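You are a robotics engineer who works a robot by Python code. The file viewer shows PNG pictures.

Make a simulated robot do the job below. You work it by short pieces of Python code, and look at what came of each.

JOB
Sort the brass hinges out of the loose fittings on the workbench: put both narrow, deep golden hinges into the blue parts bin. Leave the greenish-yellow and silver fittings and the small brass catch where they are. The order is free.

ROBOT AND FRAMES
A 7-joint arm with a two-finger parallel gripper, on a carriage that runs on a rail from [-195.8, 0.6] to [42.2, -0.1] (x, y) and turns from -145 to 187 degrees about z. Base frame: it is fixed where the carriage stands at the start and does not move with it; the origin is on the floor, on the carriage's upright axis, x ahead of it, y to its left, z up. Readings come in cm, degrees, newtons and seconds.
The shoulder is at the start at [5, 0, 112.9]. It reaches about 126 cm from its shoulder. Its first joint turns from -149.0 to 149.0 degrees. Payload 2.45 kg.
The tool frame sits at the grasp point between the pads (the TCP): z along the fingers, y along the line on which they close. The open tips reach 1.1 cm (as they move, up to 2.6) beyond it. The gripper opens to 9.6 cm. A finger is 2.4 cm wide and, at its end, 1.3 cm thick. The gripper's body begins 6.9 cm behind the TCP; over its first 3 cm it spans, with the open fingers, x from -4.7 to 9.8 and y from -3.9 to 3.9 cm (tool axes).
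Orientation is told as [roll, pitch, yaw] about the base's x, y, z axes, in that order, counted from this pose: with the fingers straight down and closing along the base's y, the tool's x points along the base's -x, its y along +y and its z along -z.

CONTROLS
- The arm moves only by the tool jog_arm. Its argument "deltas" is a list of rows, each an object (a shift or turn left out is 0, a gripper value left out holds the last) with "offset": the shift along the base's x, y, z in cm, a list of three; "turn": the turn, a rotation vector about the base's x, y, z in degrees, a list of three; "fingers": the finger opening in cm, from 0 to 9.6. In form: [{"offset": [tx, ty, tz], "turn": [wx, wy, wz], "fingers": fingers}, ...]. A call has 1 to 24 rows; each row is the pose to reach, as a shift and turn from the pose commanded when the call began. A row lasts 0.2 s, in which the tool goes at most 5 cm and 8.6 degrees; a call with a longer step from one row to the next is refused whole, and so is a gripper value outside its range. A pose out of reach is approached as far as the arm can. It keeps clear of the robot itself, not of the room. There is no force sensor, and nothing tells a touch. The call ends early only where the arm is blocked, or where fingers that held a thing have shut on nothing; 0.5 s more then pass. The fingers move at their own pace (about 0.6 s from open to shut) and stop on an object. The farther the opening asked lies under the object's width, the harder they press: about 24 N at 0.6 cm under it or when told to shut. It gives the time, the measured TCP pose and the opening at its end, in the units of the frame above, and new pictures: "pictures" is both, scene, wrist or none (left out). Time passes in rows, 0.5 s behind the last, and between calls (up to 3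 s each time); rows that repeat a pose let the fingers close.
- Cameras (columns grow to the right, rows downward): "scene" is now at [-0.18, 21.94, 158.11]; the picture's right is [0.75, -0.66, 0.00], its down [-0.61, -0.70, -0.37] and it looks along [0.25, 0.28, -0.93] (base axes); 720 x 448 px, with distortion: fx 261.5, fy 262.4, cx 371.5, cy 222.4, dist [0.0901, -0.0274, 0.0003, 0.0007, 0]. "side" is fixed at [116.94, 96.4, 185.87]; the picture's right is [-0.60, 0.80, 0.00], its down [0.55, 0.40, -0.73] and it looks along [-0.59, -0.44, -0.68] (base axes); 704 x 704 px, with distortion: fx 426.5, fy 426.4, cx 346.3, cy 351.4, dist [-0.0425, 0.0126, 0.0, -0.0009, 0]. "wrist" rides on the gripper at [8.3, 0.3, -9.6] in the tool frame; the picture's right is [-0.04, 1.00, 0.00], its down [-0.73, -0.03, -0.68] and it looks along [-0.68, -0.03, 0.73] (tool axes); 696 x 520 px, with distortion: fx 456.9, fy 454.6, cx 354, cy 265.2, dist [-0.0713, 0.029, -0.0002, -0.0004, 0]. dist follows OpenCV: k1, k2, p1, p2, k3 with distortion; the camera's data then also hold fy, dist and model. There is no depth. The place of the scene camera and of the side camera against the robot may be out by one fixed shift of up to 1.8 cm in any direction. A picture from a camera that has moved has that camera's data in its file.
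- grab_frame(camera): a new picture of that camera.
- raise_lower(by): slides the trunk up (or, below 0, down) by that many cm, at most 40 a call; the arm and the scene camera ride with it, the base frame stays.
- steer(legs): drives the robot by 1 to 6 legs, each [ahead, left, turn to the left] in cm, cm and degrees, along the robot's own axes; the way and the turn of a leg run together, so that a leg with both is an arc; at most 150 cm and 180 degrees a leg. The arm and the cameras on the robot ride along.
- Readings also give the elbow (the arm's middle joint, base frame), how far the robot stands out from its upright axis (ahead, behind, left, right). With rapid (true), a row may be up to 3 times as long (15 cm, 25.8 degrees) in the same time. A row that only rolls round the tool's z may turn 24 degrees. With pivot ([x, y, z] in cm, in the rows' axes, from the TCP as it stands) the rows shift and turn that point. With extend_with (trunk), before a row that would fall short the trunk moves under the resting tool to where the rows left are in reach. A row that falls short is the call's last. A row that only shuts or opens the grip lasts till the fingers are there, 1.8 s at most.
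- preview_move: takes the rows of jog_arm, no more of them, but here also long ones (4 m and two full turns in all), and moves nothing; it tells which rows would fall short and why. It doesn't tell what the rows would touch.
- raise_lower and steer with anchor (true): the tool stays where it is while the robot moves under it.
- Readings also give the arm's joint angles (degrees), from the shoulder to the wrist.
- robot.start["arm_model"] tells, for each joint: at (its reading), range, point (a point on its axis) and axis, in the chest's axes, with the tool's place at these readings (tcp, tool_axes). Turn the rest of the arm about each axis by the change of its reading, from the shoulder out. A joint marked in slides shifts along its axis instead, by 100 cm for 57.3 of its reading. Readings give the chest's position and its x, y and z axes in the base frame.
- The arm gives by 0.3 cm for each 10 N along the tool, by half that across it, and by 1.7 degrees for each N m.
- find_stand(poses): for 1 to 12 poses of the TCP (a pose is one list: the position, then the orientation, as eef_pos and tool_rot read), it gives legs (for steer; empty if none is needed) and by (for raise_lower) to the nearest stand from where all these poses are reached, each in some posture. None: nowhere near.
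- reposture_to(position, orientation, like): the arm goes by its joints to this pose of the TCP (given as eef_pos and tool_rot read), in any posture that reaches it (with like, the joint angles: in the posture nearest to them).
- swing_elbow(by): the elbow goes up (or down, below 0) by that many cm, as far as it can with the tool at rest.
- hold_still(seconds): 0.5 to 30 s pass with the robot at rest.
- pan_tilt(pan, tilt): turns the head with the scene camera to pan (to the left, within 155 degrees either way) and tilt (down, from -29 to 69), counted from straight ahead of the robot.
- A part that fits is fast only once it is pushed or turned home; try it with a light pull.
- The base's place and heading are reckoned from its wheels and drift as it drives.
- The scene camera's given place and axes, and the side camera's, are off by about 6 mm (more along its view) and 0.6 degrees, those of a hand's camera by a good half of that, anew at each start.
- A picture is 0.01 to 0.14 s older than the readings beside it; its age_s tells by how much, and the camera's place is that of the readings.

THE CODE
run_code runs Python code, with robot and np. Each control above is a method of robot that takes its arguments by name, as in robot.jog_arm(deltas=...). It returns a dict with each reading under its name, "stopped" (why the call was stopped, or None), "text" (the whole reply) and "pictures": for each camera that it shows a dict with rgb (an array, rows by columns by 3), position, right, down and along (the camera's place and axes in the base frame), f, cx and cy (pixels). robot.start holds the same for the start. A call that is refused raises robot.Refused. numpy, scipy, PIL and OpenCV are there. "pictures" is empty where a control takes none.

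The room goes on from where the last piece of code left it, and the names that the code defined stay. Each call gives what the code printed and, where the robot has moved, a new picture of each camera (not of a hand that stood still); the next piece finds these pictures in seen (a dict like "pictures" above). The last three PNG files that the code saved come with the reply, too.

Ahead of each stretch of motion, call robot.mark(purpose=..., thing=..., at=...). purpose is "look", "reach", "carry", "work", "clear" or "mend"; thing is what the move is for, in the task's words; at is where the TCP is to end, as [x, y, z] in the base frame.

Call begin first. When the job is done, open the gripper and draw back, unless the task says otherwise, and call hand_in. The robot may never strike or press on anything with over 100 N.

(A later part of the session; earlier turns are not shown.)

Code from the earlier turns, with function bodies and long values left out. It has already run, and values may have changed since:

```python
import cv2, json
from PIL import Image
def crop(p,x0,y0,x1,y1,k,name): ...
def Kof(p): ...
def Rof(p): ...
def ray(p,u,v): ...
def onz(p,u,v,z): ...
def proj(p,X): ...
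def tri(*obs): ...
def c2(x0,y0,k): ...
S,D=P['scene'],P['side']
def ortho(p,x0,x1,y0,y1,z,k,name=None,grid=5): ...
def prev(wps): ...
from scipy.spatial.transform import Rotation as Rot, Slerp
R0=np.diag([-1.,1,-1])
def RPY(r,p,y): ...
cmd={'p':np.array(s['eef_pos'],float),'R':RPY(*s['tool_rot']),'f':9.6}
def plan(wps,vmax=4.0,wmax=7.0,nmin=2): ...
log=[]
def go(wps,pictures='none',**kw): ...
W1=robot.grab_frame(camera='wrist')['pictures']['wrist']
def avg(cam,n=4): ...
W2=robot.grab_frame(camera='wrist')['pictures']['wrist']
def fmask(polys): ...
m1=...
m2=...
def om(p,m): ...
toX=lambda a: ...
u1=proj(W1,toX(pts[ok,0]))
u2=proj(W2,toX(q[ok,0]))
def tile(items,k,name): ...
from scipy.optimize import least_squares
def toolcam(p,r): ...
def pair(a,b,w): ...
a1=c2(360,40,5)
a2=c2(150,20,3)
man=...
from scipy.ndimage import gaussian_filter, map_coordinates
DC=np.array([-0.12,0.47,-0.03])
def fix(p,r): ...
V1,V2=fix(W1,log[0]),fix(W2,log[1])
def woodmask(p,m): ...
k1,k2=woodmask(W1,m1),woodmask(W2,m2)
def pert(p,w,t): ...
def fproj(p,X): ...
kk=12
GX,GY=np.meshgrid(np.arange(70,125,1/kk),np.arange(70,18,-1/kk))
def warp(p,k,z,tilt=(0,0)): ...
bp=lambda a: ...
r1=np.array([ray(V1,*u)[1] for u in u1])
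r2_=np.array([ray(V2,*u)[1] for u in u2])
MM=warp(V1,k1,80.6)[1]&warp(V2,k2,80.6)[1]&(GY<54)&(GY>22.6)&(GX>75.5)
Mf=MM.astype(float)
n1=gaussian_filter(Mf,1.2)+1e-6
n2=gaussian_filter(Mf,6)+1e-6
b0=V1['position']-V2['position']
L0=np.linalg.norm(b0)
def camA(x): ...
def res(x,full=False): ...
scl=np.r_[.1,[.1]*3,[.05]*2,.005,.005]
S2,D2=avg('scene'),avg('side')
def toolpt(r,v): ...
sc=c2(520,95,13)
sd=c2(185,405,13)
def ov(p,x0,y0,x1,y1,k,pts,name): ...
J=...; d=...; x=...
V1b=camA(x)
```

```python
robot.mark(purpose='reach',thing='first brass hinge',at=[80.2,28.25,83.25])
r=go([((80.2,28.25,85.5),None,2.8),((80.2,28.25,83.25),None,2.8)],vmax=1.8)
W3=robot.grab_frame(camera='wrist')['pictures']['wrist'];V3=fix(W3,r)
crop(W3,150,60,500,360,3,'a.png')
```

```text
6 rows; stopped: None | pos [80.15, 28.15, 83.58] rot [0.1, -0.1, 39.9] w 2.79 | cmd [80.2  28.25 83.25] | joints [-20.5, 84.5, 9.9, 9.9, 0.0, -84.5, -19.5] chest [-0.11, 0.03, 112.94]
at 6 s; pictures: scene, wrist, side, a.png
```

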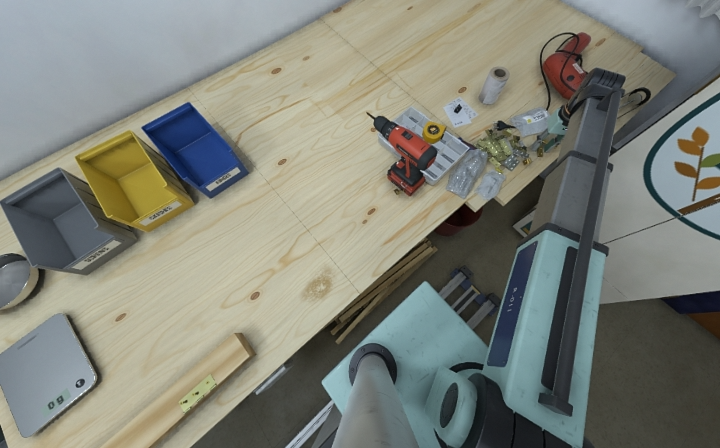

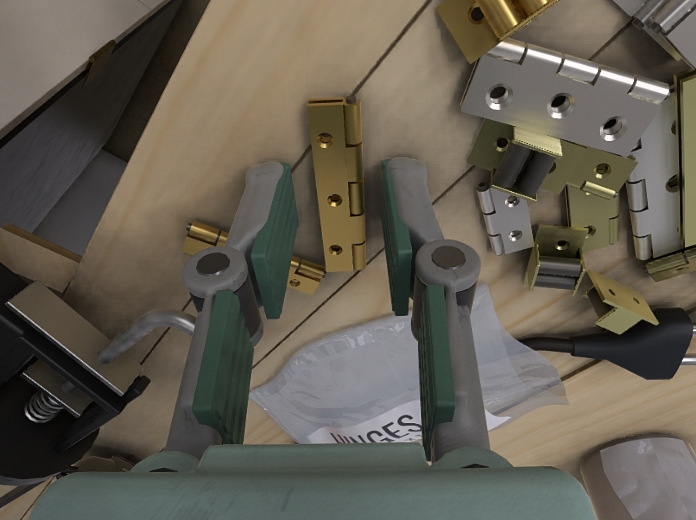

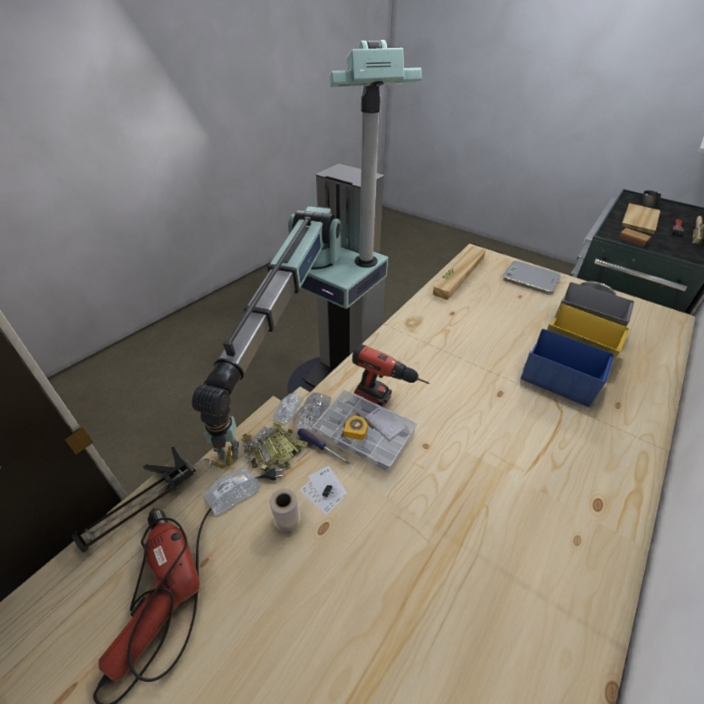

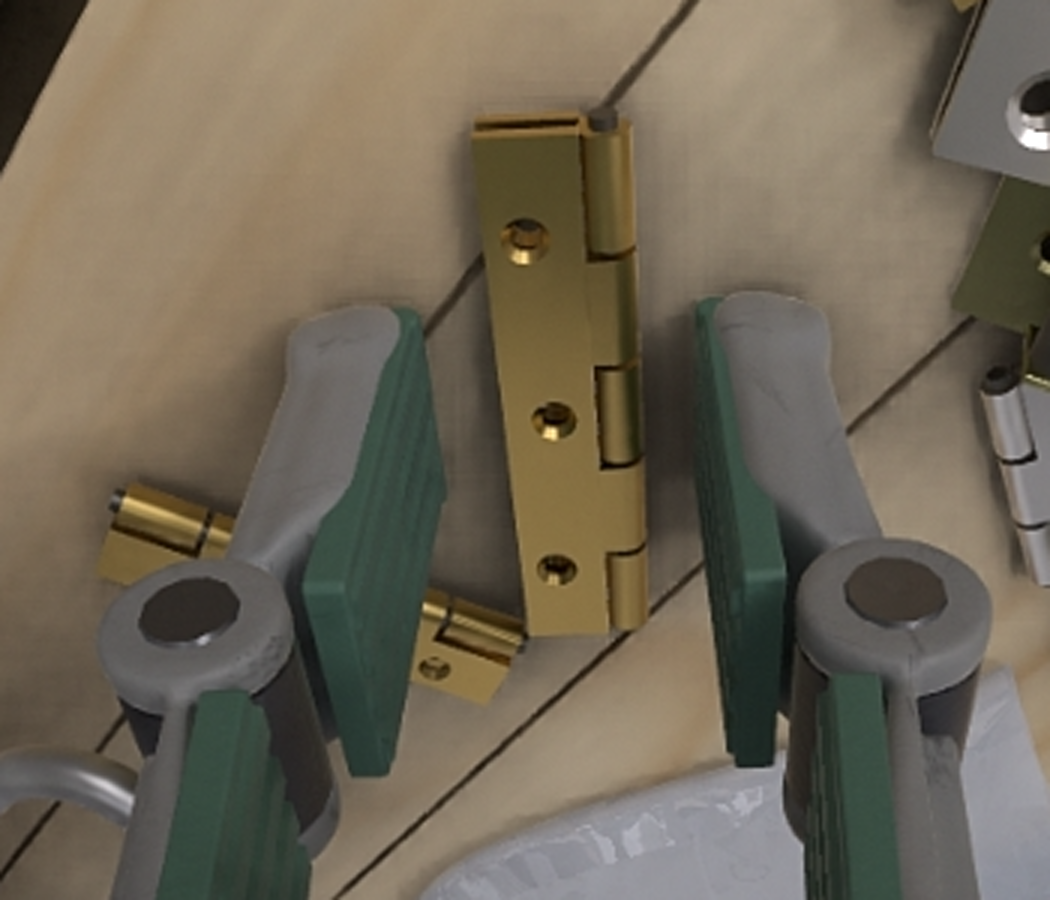

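```python
a3=c2(150,60,3)
m3={'A h1':(525,241),'A h2':(554,420),'A h3':(556,570),'A c1':(474,137),'A c2':(528,635),'A k1':(586,262),'A k2':(595,368),'A k3':(601,470),'A k4':(607,555),'B h3':(434,668),'B pin':(117,500)}
for n,c in m3.items(): print(n,*tri((V3,*a3(*c)),(V2,*a2(*man[n][1]))),*tri((V3,*a3(*c)),(V1,*a1(*man[n][0]))))
g=robot.grab_frame(camera='wrist');print(g['text'],g['pictures']['wrist']['position'],W3['position'])
print(log[-1]['text'])
ortho(V3,74,92,20,34,81.0,60,'a.png',1);ortho(V2,74,92,20,34,81.0,60,'b.png',1);
```

```text
A h1 [78.7  26.59 81.53] [0.01, 0.01] [78.52 26.46 81.9 ] [0.03, 0.03]
A h2 [80.21 28.02 81.47] [0.01, 0.01] [80.01 27.88 81.82] [0.0, 0.0]
A h3 [81.84 29.23 81.51] [0.01, 0.01] [81.68 29.14 81.74] [0.02, 0.02]
A c1 [78.07 25.6  81.73] [0.01, 0.01] [78.07 25.56 81.61] [0.07, 0.07]
A c2 [82.9  29.61 81.46] [0.03, 0.03] [82.69 29.46 81.75] [0.02, 0.02]
A k1 [78.32 27.03 82.01] [0.01, 0.01] [78.29 26.98 82.05] [0.02, 0.02]
A k2 [79.39 27.94 81.58] [0.02, 0.02] [79.21 27.79 81.94] [0.0, 0.0]
A k3 [80.28 28.7  81.7 ] [0.02, 0.02] [80.18 28.61 81.9 ] [0.01, 0.01]
A k4 [81.22 29.5  81.63] [0.02, 0.02] [81.09 29.4  81.84] [0.02, 0.02]
B h3 [84.11 29.04 81.41] [0.01, 0.01] [83.91 28.95 81.64] [0.03, 0.03]
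B pin [84.   24.85 81.46] [0.02, 0.02] [84.08 24.83 81.35] [0.01, 0.01]
taken [73.61 23.08 93.22] [73.61 23.08 93.22]
time: 5.9
eef_pos: [80.15, 28.15, 83.58]
tool_rot: [0.1, -0.1, 39.9]
width: 2.79
joint angles: [-20.5, 84.5, 9.9, 9.9, 0.0, -84.5, -19.5]
elbow: [70.76, 24.92, 106.25]
joints allow a turn about the tool's z of: [190.0, -150.0]
trunk travel left (down, up): [-63.4, 7.6]
robot x, y, heading: [0.01, 0.08, -0.2]
stands out: [84.9, 216.9, 32.9, 21.8]
chest position: [-0.11, 0.03, 112.94]
chest axes: [[1.0, 0.0, 0.0007], [0.0, 1.0, 0.0002], [-0.0007, -0.0002, 1.0]]
head pan, tilt: [48.8, 68.1]
at 6 s; pictures: a.png, b.png
```

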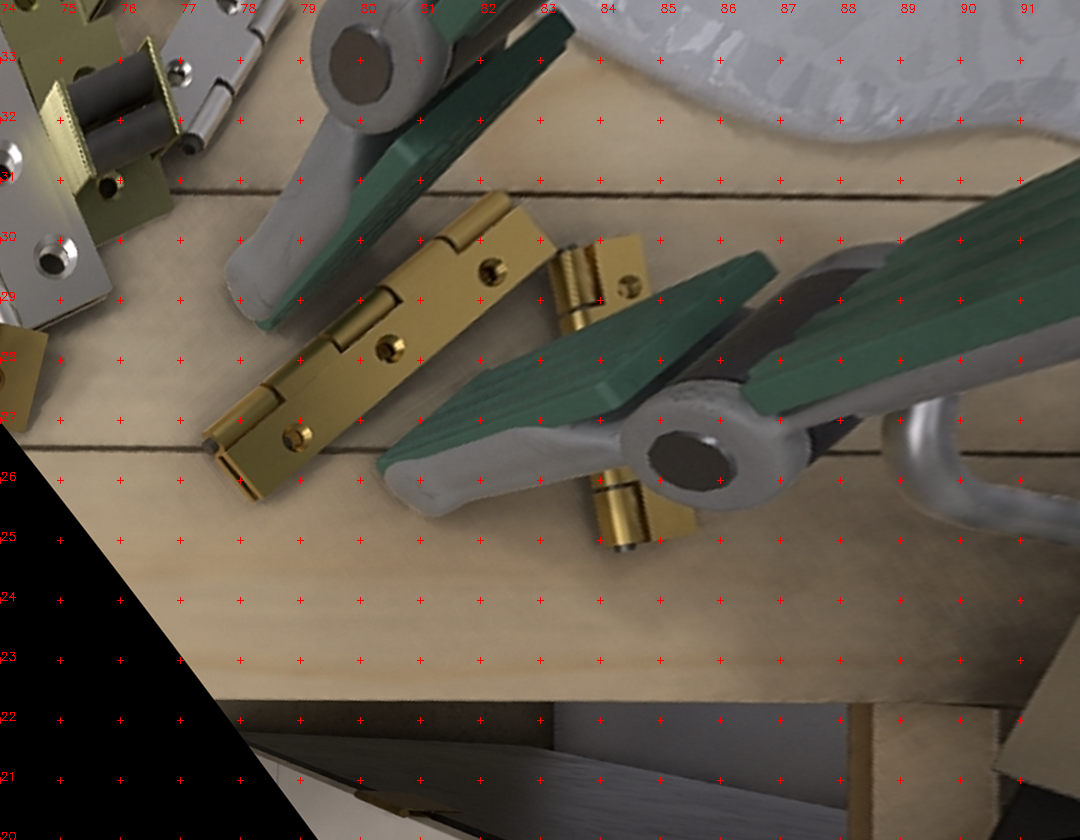

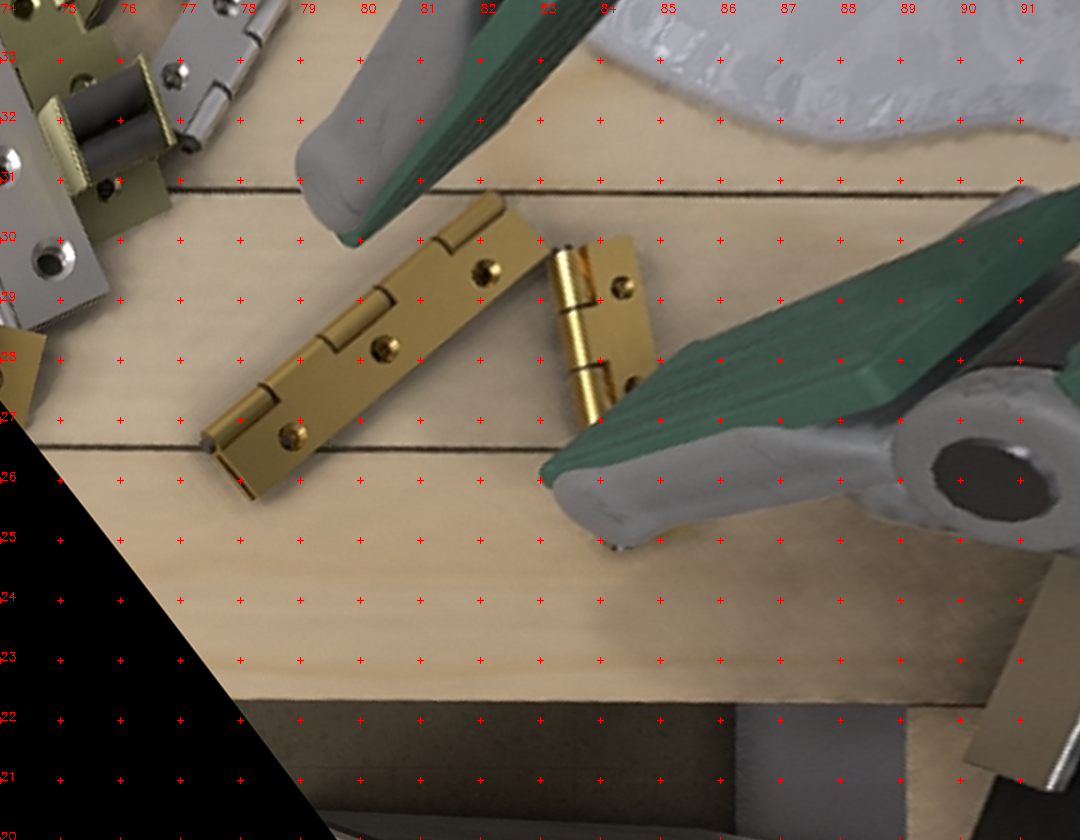

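```python
robot.mark(purpose='reach',thing='first brass hinge',at=[80.2,28.25,83.62])
r=robot.jog_arm(deltas=[{'offset':[0,0,.37]},{'offset':[0,0,.37],'fingers':0.0}],pictures='wrist')
cmd['p']=cmd['p']+[0,0,.37];cmd['f']=0.0;log.append(r);print(r['text'],r['stopped'])
W4=robot.grab_frame(camera='wrist')['pictures']['wrist'];V4=fix(W4,r)
crop(W4,150,60,500,360,3,'a.png')
```

```text
time: 6.8
eef_pos: [80.16, 28.14, 83.59]
tool_rot: [0.1, -0.1, 39.9]
width: 1.43
joint angles: [-20.5, 84.6, 9.9, 9.9, 0.0, -84.5, -19.5]
elbow: [70.55, 24.68, 105.96]
joints allow a turn about the tool's z of: [190.0, -150.0]
trunk travel left (down, up): [-63.4, 7.6]
robot x, y, heading: [0.01, 0.08, -0.2]
stands out: [84.9, 216.9, 32.9, 21.9]
chest position: [-0.06, 0.04, 112.9]
chest axes: [[1.0, 0.0, 0.0002], [0.0, 1.0, 0.0001], [-0.0002, -0.0001, 1.0]]
head pan, tilt: [48.8, 68.1] None
at 7 s; pictures: scene, wrist, side, a.png
```

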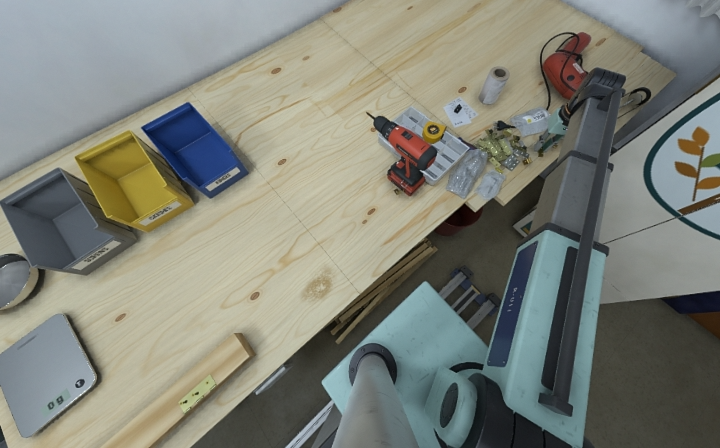

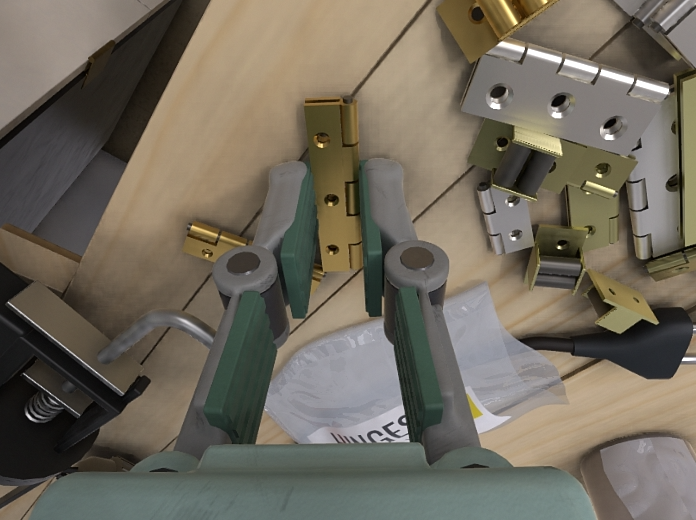

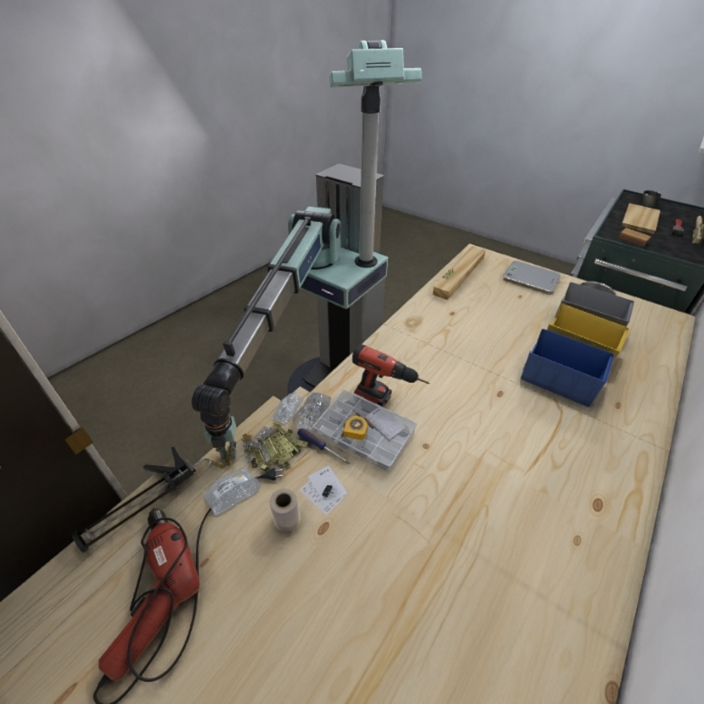

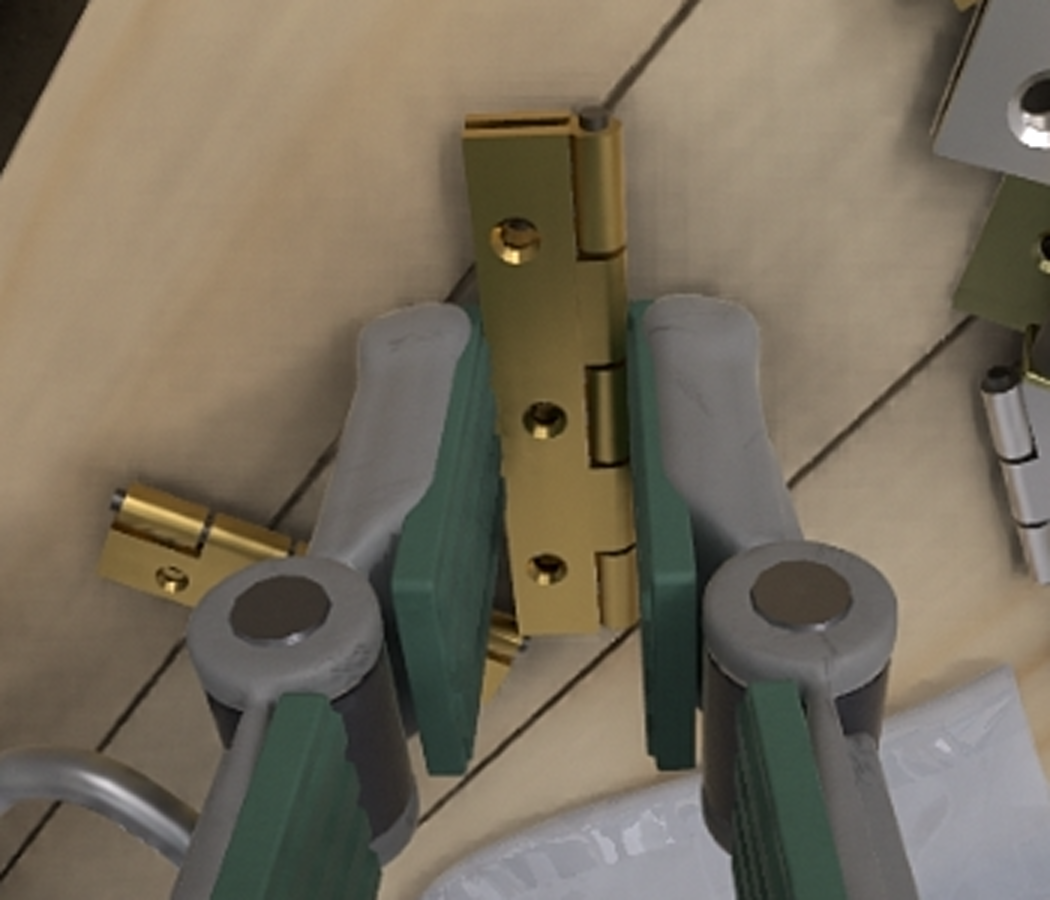

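```python
sc=c2(120,80,6)
for a in [(468,652),(712,508)]:
    o,d=ray(S,*sc(*a));print('front wall top',o+d*(85.2-o[1])/d[1])
robot.mark(purpose='carry',thing='first brass hinge',at=[-7,95,84.2])
r=go([((80.1,28.3,88),None),((74,38,100),RPY(0,0,46))],vmax=3.2)
W5=robot.grab_frame(camera='wrist')['pictures']['wrist'];V5=fix(W5,r)
```

```text
front wall top [-13.14  85.2   87.83]
front wall top [ 0.06 85.2  87.58]
9 rows; stopped: None | pos [73.99, 37.9, 100.03] rot [0.2, -0.1, 45.9] w 0.15 | cmd [ 74.  38. 100.] | joints [-28.8, 96.4, 9.5, 9.5, 0.1, -96.3, -17.0] chest [-0.05, -0.01, 112.88]
at 9 s; pictures: scene, wrist, side
```

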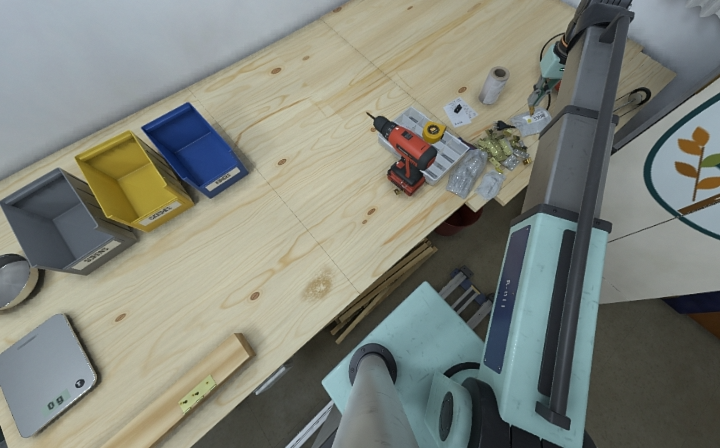

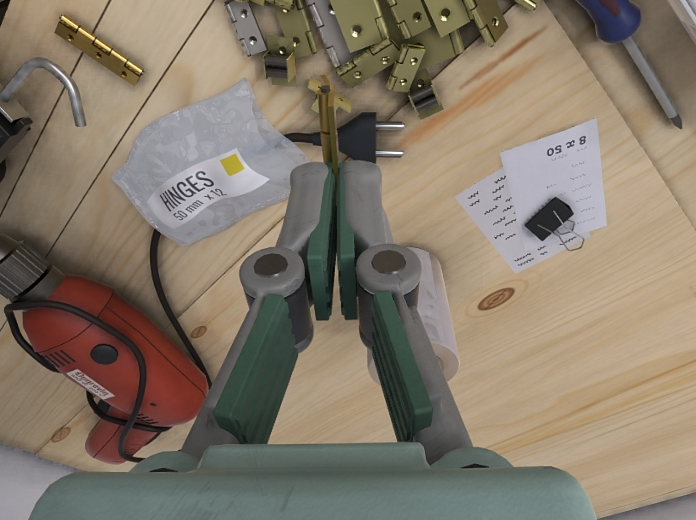

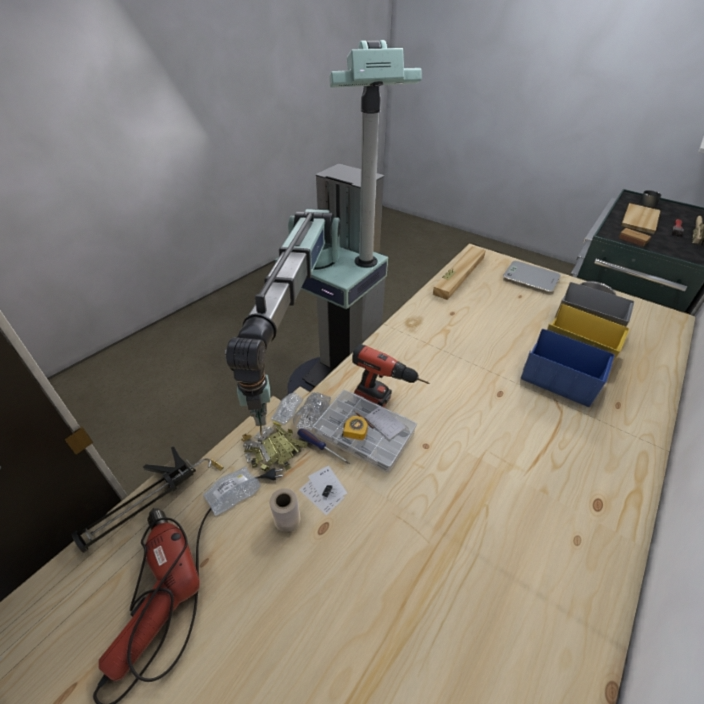

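```python
crop(W5,260,55,420,245,6,'a.png')
S5,D5=avg('scene'),avg('side')
tile([(S5,510,75,50,55),(D5,238,395,50,55)],14,'b.png')
print(proj(V5,[toolpt(log[-1],[x_,0,z_]) for x_ in (3.2,-3.2) for z_ in (1.2,2.55,3.5)]))
crop(W5,0,0,170,150,6,'c.png')
```

```text
[[323.48 121.41]
 [326.04  99.79]
 [327.6   86.61]
 [339.18 295.8 ]
 [340.1  269.06]
 [340.69 252.06]]
at 9 s; pictures: a.png, b.png, c.png
```

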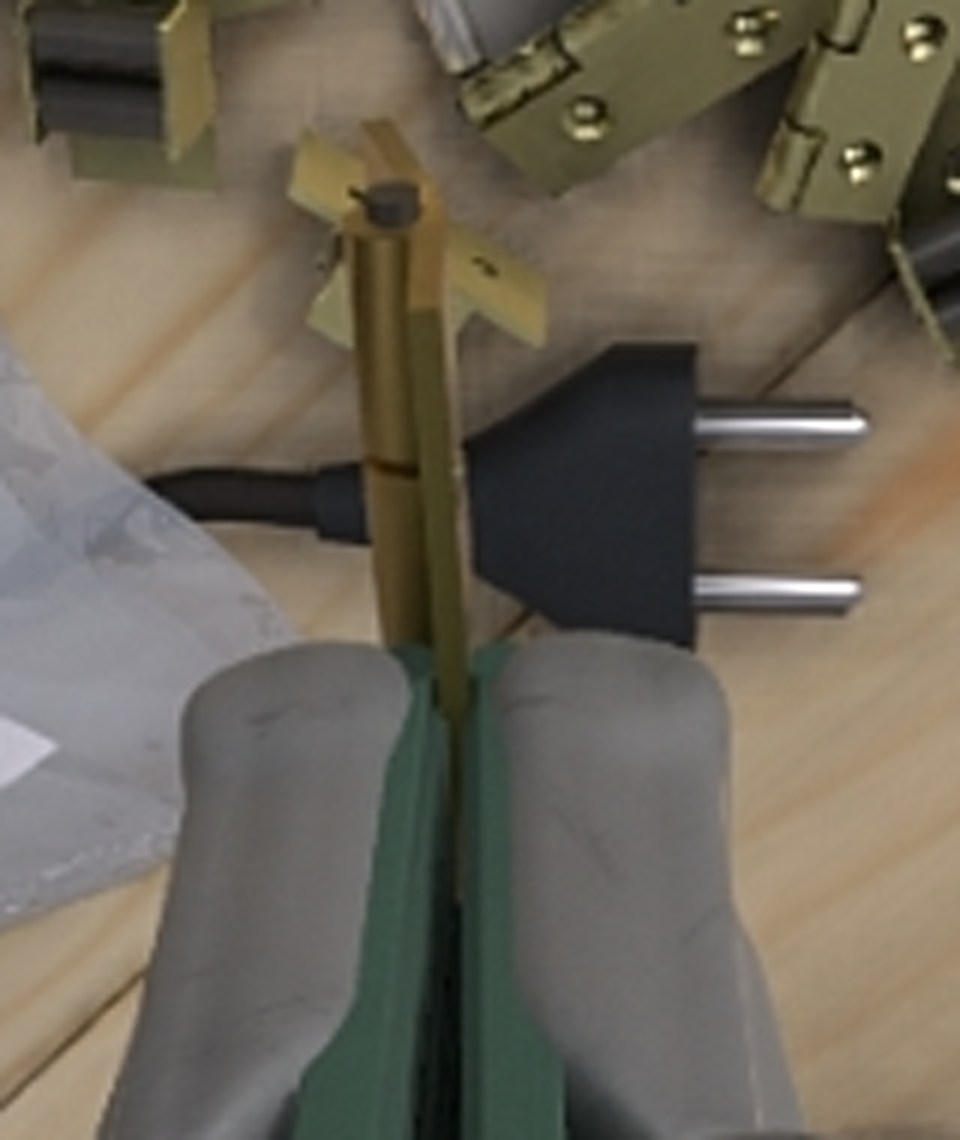

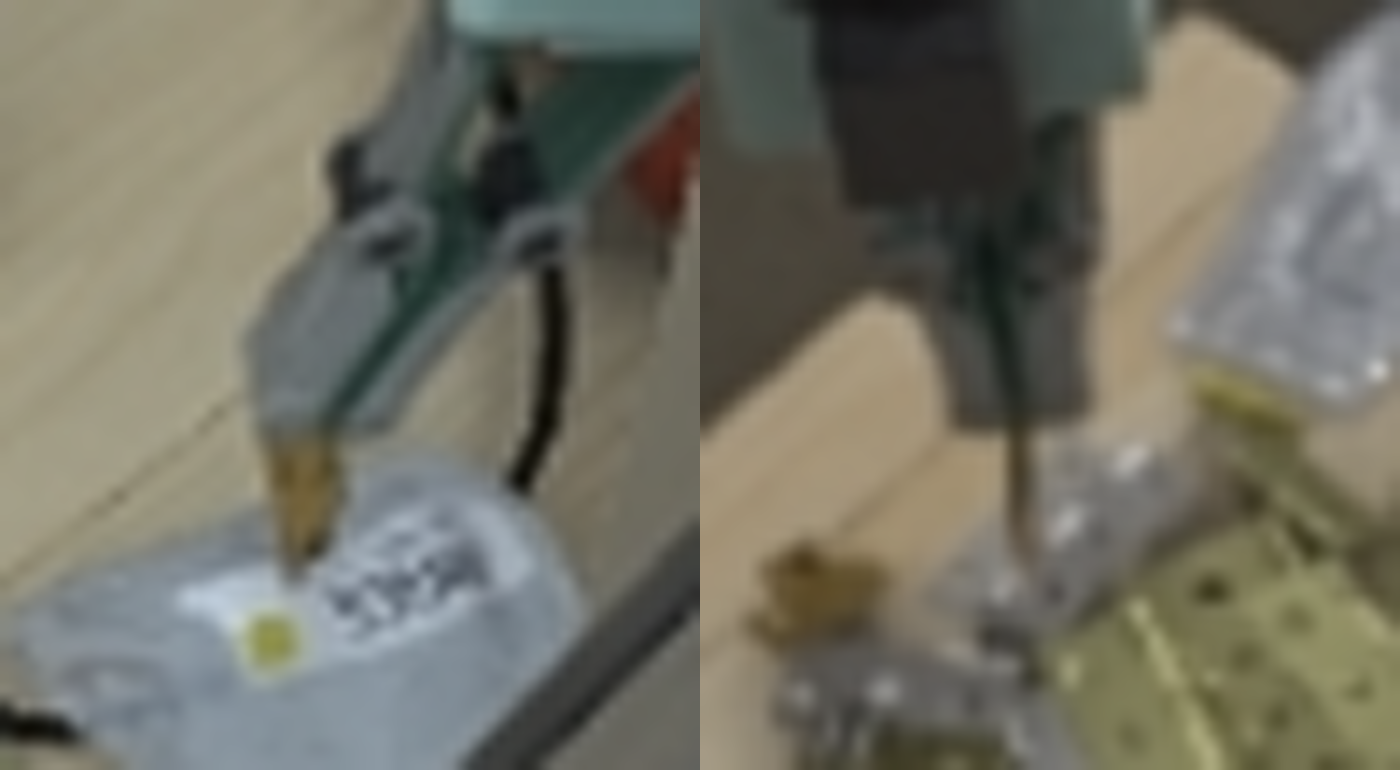

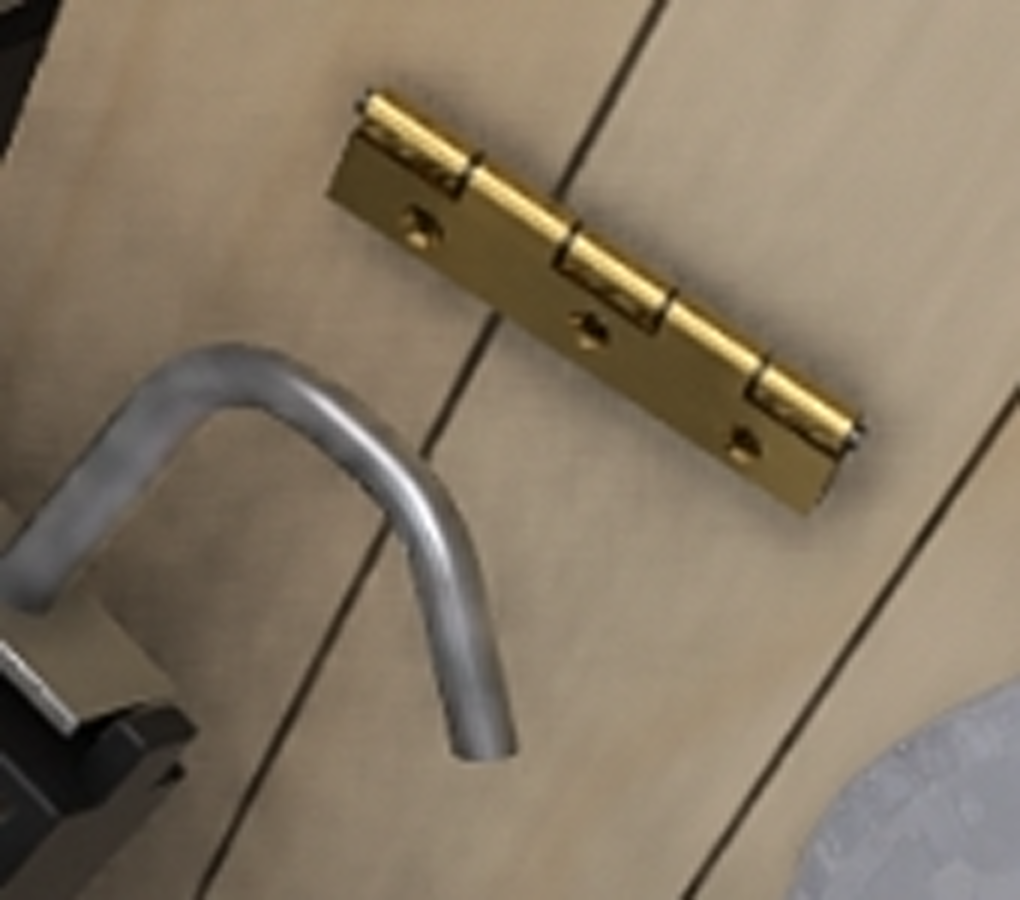

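```python
robot.mark(purpose='carry',thing='first brass hinge',at=[-7,95,85.8])
wp=[((56,66,103.5),RPY(0,0,60)),((27,86,103.5),RPY(0,0,76)),((-7,94,101),RPY(0,0,91))]
rows,_=plan(wp,vmax=4.7);print(len(rows),robot.preview_move(deltas=rows[:24])['text'])
if len(rows)<=24:
    r=go(wp,vmax=4.7)
    W6=robot.grab_frame(camera='wrist')['pictures']['wrist'];V6=fix(W6,r)
```

```text
25 every row is in reach
at 9 s; pictures: scene, wrist, side
```

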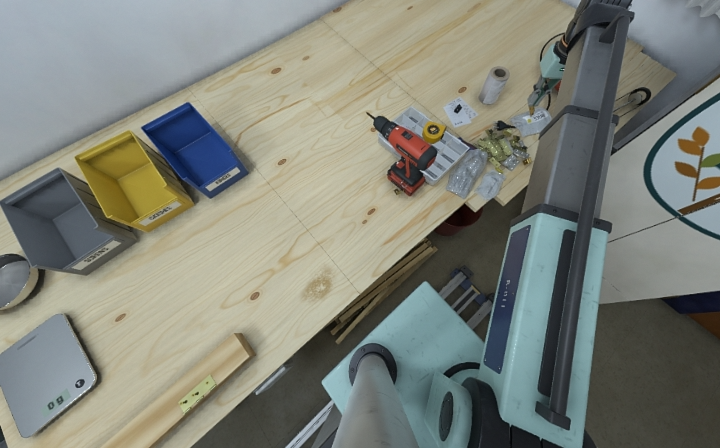

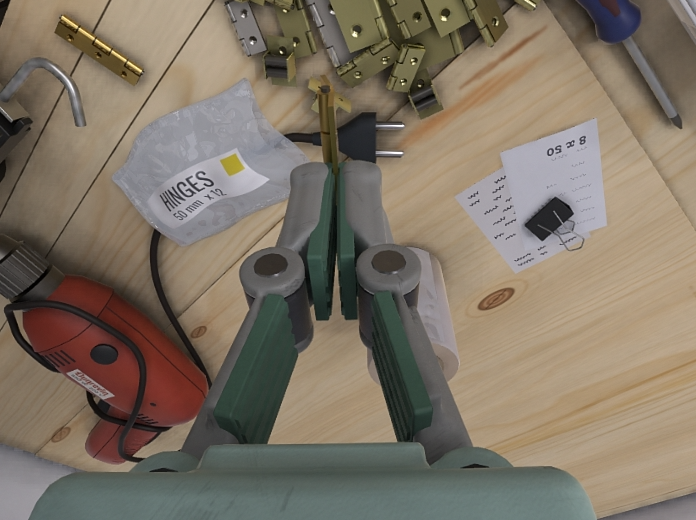

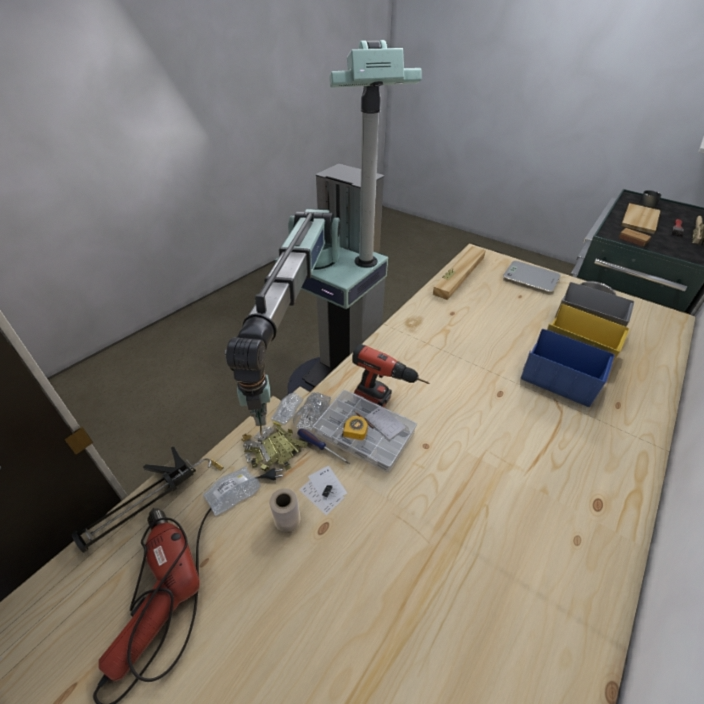

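```python
m,_=tri((S,373,367),(D,366,260));dv=np.array([-12,94.])/np.hypot(12,94)
gap=abs((m[0]-1-5)*dv[1]-m[1]*dv[0]);print('mast',m,gap)
rows,_=plan(wp,vmax=4.9);print(len(rows))
if len(rows)<=24 and gap>8.0:
    r=go(wp,vmax=4.9)
    W6=robot.grab_frame(camera='wrist')['pictures']['wrist'];V6=fix(W6,r)
```

```text
mast [ -4.08  16.62 100.21] 7.894352548612716
24
at 9 s; pictures: none, as the robot has not moved
```

```python
for xx in (-7,-9,-11,-14,-18,-24,-32):
    rows=[{'offset':[float(v) for v in np.array(p)-cmd['p']],'turn':[0,0,t]} for p,t in [((40,78,104),25),((xx,94,101),45),((xx,94,85),45)]]
    print(xx,robot.preview_move(deltas=rows)['text'])
def wid(p,a,b,z): return np.linalg.norm(onz(p,*a,z)-onz(p,*b,z))
crop(S5,320,190,640,448,3,'a.png')
crop(D5,270,190,400,320,7,'b.png')
```

```text
-7 every row is in reach
-9 every row is in reach
-11 every row is in reach
-14 would fall short: row 2, 3 (row 2: the arm would meet the robot's body; short by 2.9 cm and 1.0 degrees; no clear posture reaches the last pose from here; it does with the tool turned by [0.0, 15.0, 0.0] degrees about the base axes; with extend_with the robot looks for a place from which the rows are in reach)
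-18 would fall short: row 2, 3 (row 2: the arm would meet the robot's body; short by 7.2 cm and 3.0 degrees; no clear posture reaches the last pose from here; it does with the tool turned by [0.0, 30.0, 0.0] degrees about the base axes; with extend_with the robot looks for a place from which the rows are in reach)
-24 would fall short: row 2, 3 (row 2: the arm would meet the robot's body; short by 13.6 cm and 4.0 degrees; no clear posture reaches the last pose from here; with extend_with the robot looks for a place from which the rows are in reach)
-32 would fall short: row 2, 3 (row 2: the arm would meet the robot's body; short by 22.0 cm and 6.0 degrees; no clear posture reaches the last pose from here; with extend_with the robot looks for a place from which the rows are in reach)
at 9 s; pictures: scene, wrist, side, a.png, b.png
```

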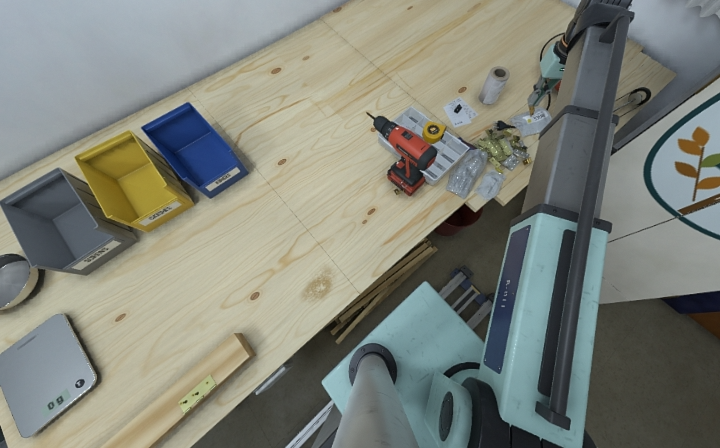

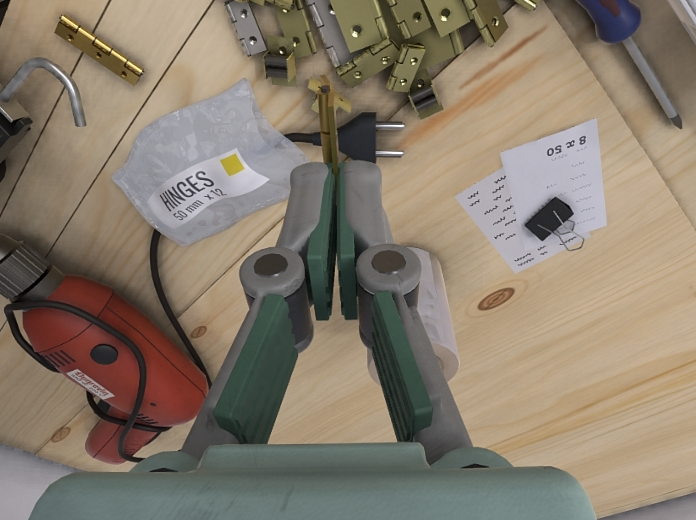

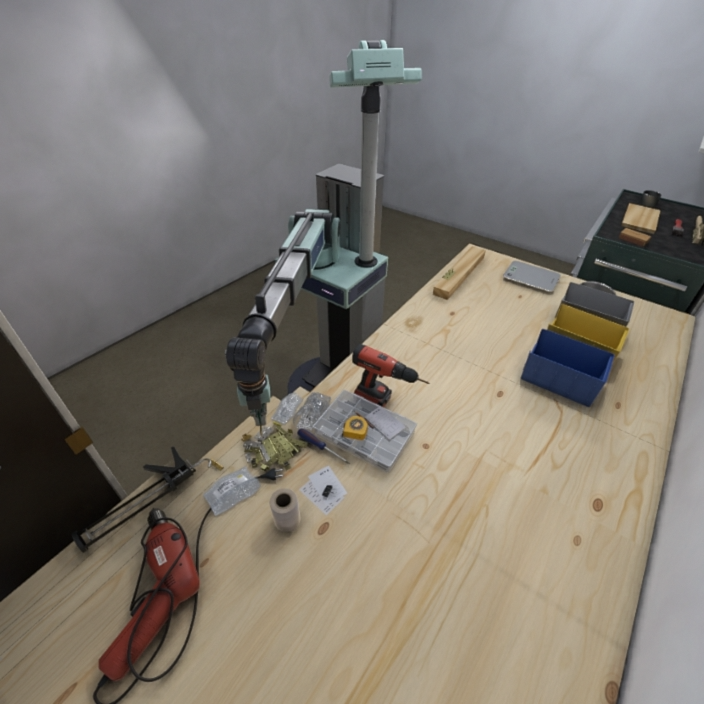

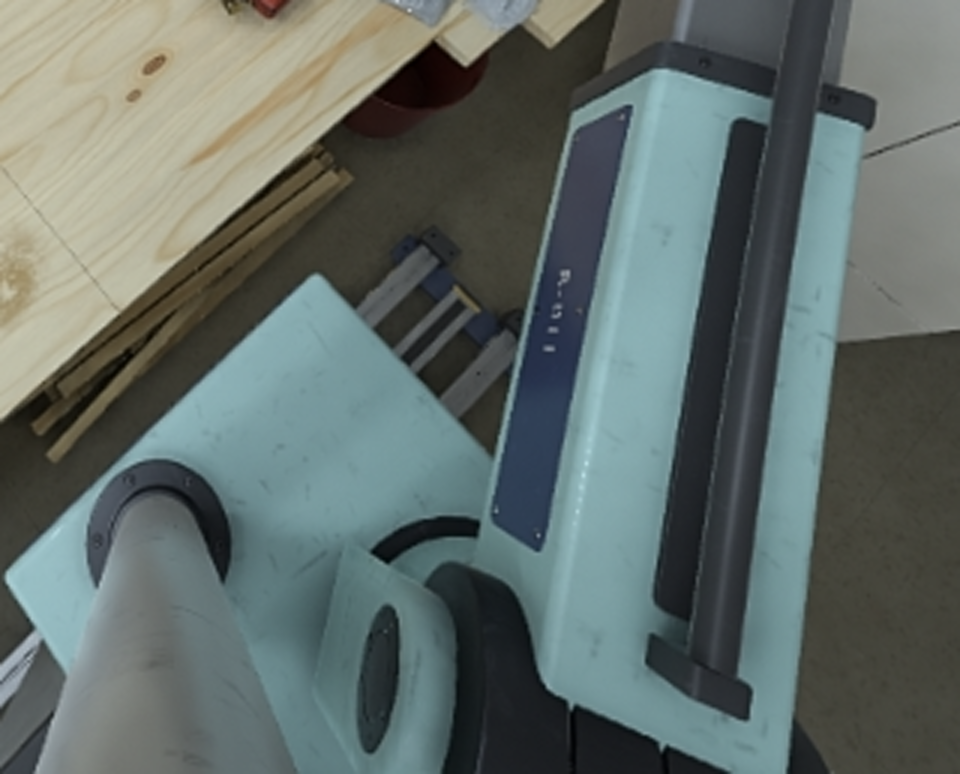

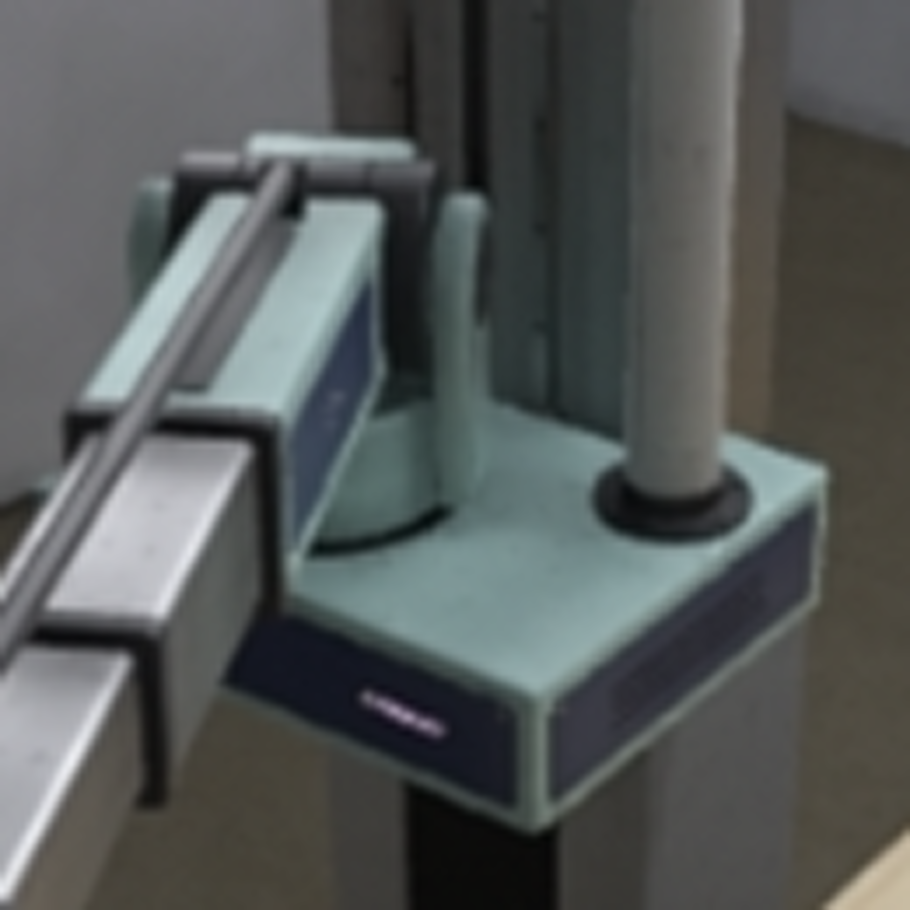

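```python
robot.mark(purpose='carry',thing='first brass hinge',at=[-7,95,85.8])
r=go(wp,vmax=4.9)
W6=robot.grab_frame(camera='wrist')['pictures']['wrist'];V6=fix(W6,r)
```

```text
24 rows; stopped: None | pos [-7.16, 93.91, 100.96] rot [0.1, 0.1, 90.8] w 0.0 | cmd [ -7.  94. 101.] | joints [-97.3, 95.8, 14.1, 14.1, 0.1, -95.9, 6.5] chest [-0.06, -0.01, 112.88]
at 15 s; pictures: scene, wrist, side
```

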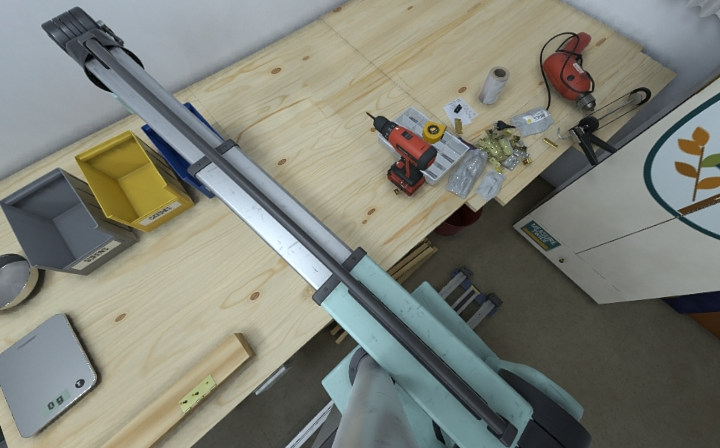

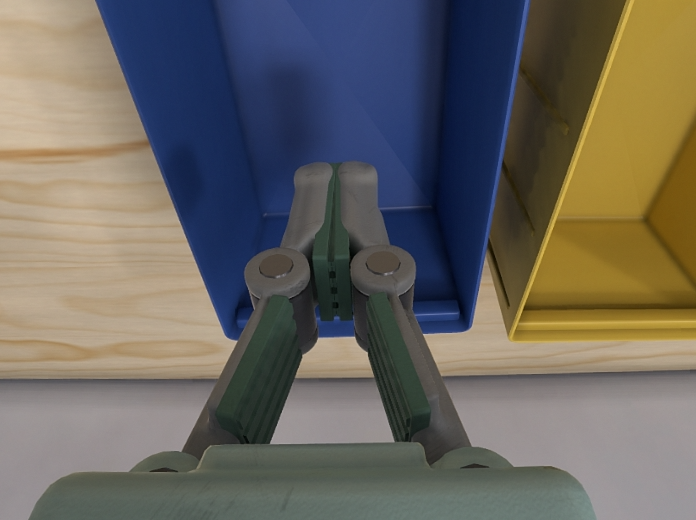

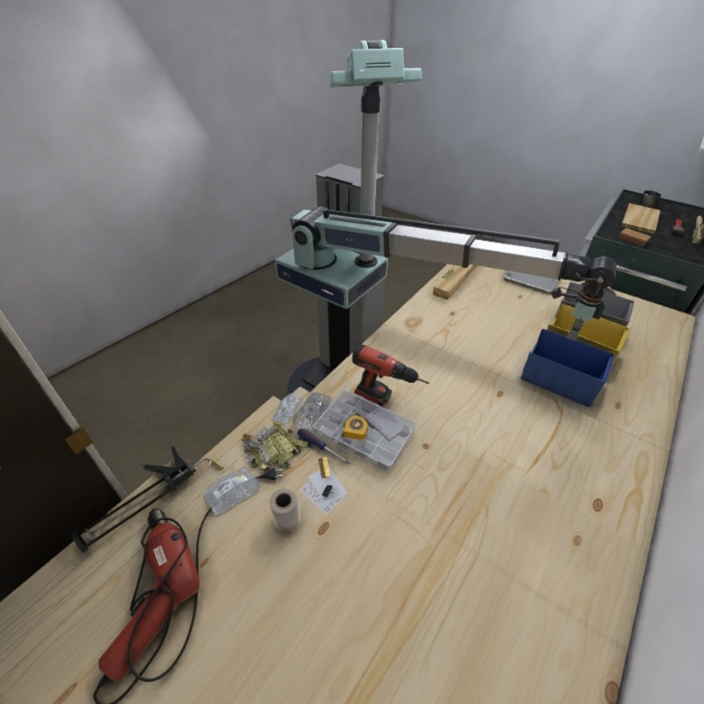

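```python
S6,D6=avg('scene',6),avg('side',6)
tile([(S,420,85,90,90),(S6,420,85,90,90)],9,'a.png')
tile([(D,275,425,90,90),(D6,275,425,90,90)],9,'b.png')
Image.fromarray(np.hstack([ortho(S6,55,85,40,70,81.2,26),ortho(D6,55,85,40,70,81.2,26)])).save('c.png')
for n,a,z in [('rim back +x',(226,338),93.8),('rim back -x',(472,330),93.8),('rim +x',(96,0),93.8),('rim -x',(529,0),93.8),('floor back +x',(262,215),81.3),('floor back -x',(433,207),81.3)]: print(n,onz(V6,*a,z))
```

```text
rim back +x [  0.18 106.71  93.8 ]
rim back -x [-14.14 106.41  93.8 ]
rim +x [ 0.72 88.91 93.8 ]
rim -x [-13.56  89.34  93.8 ]
floor back +x [ -0.1  106.97  81.3 ]
floor back -x [-13.54 106.59  81.3 ]
at 15 s; pictures: a.png, b.png, c.png
```

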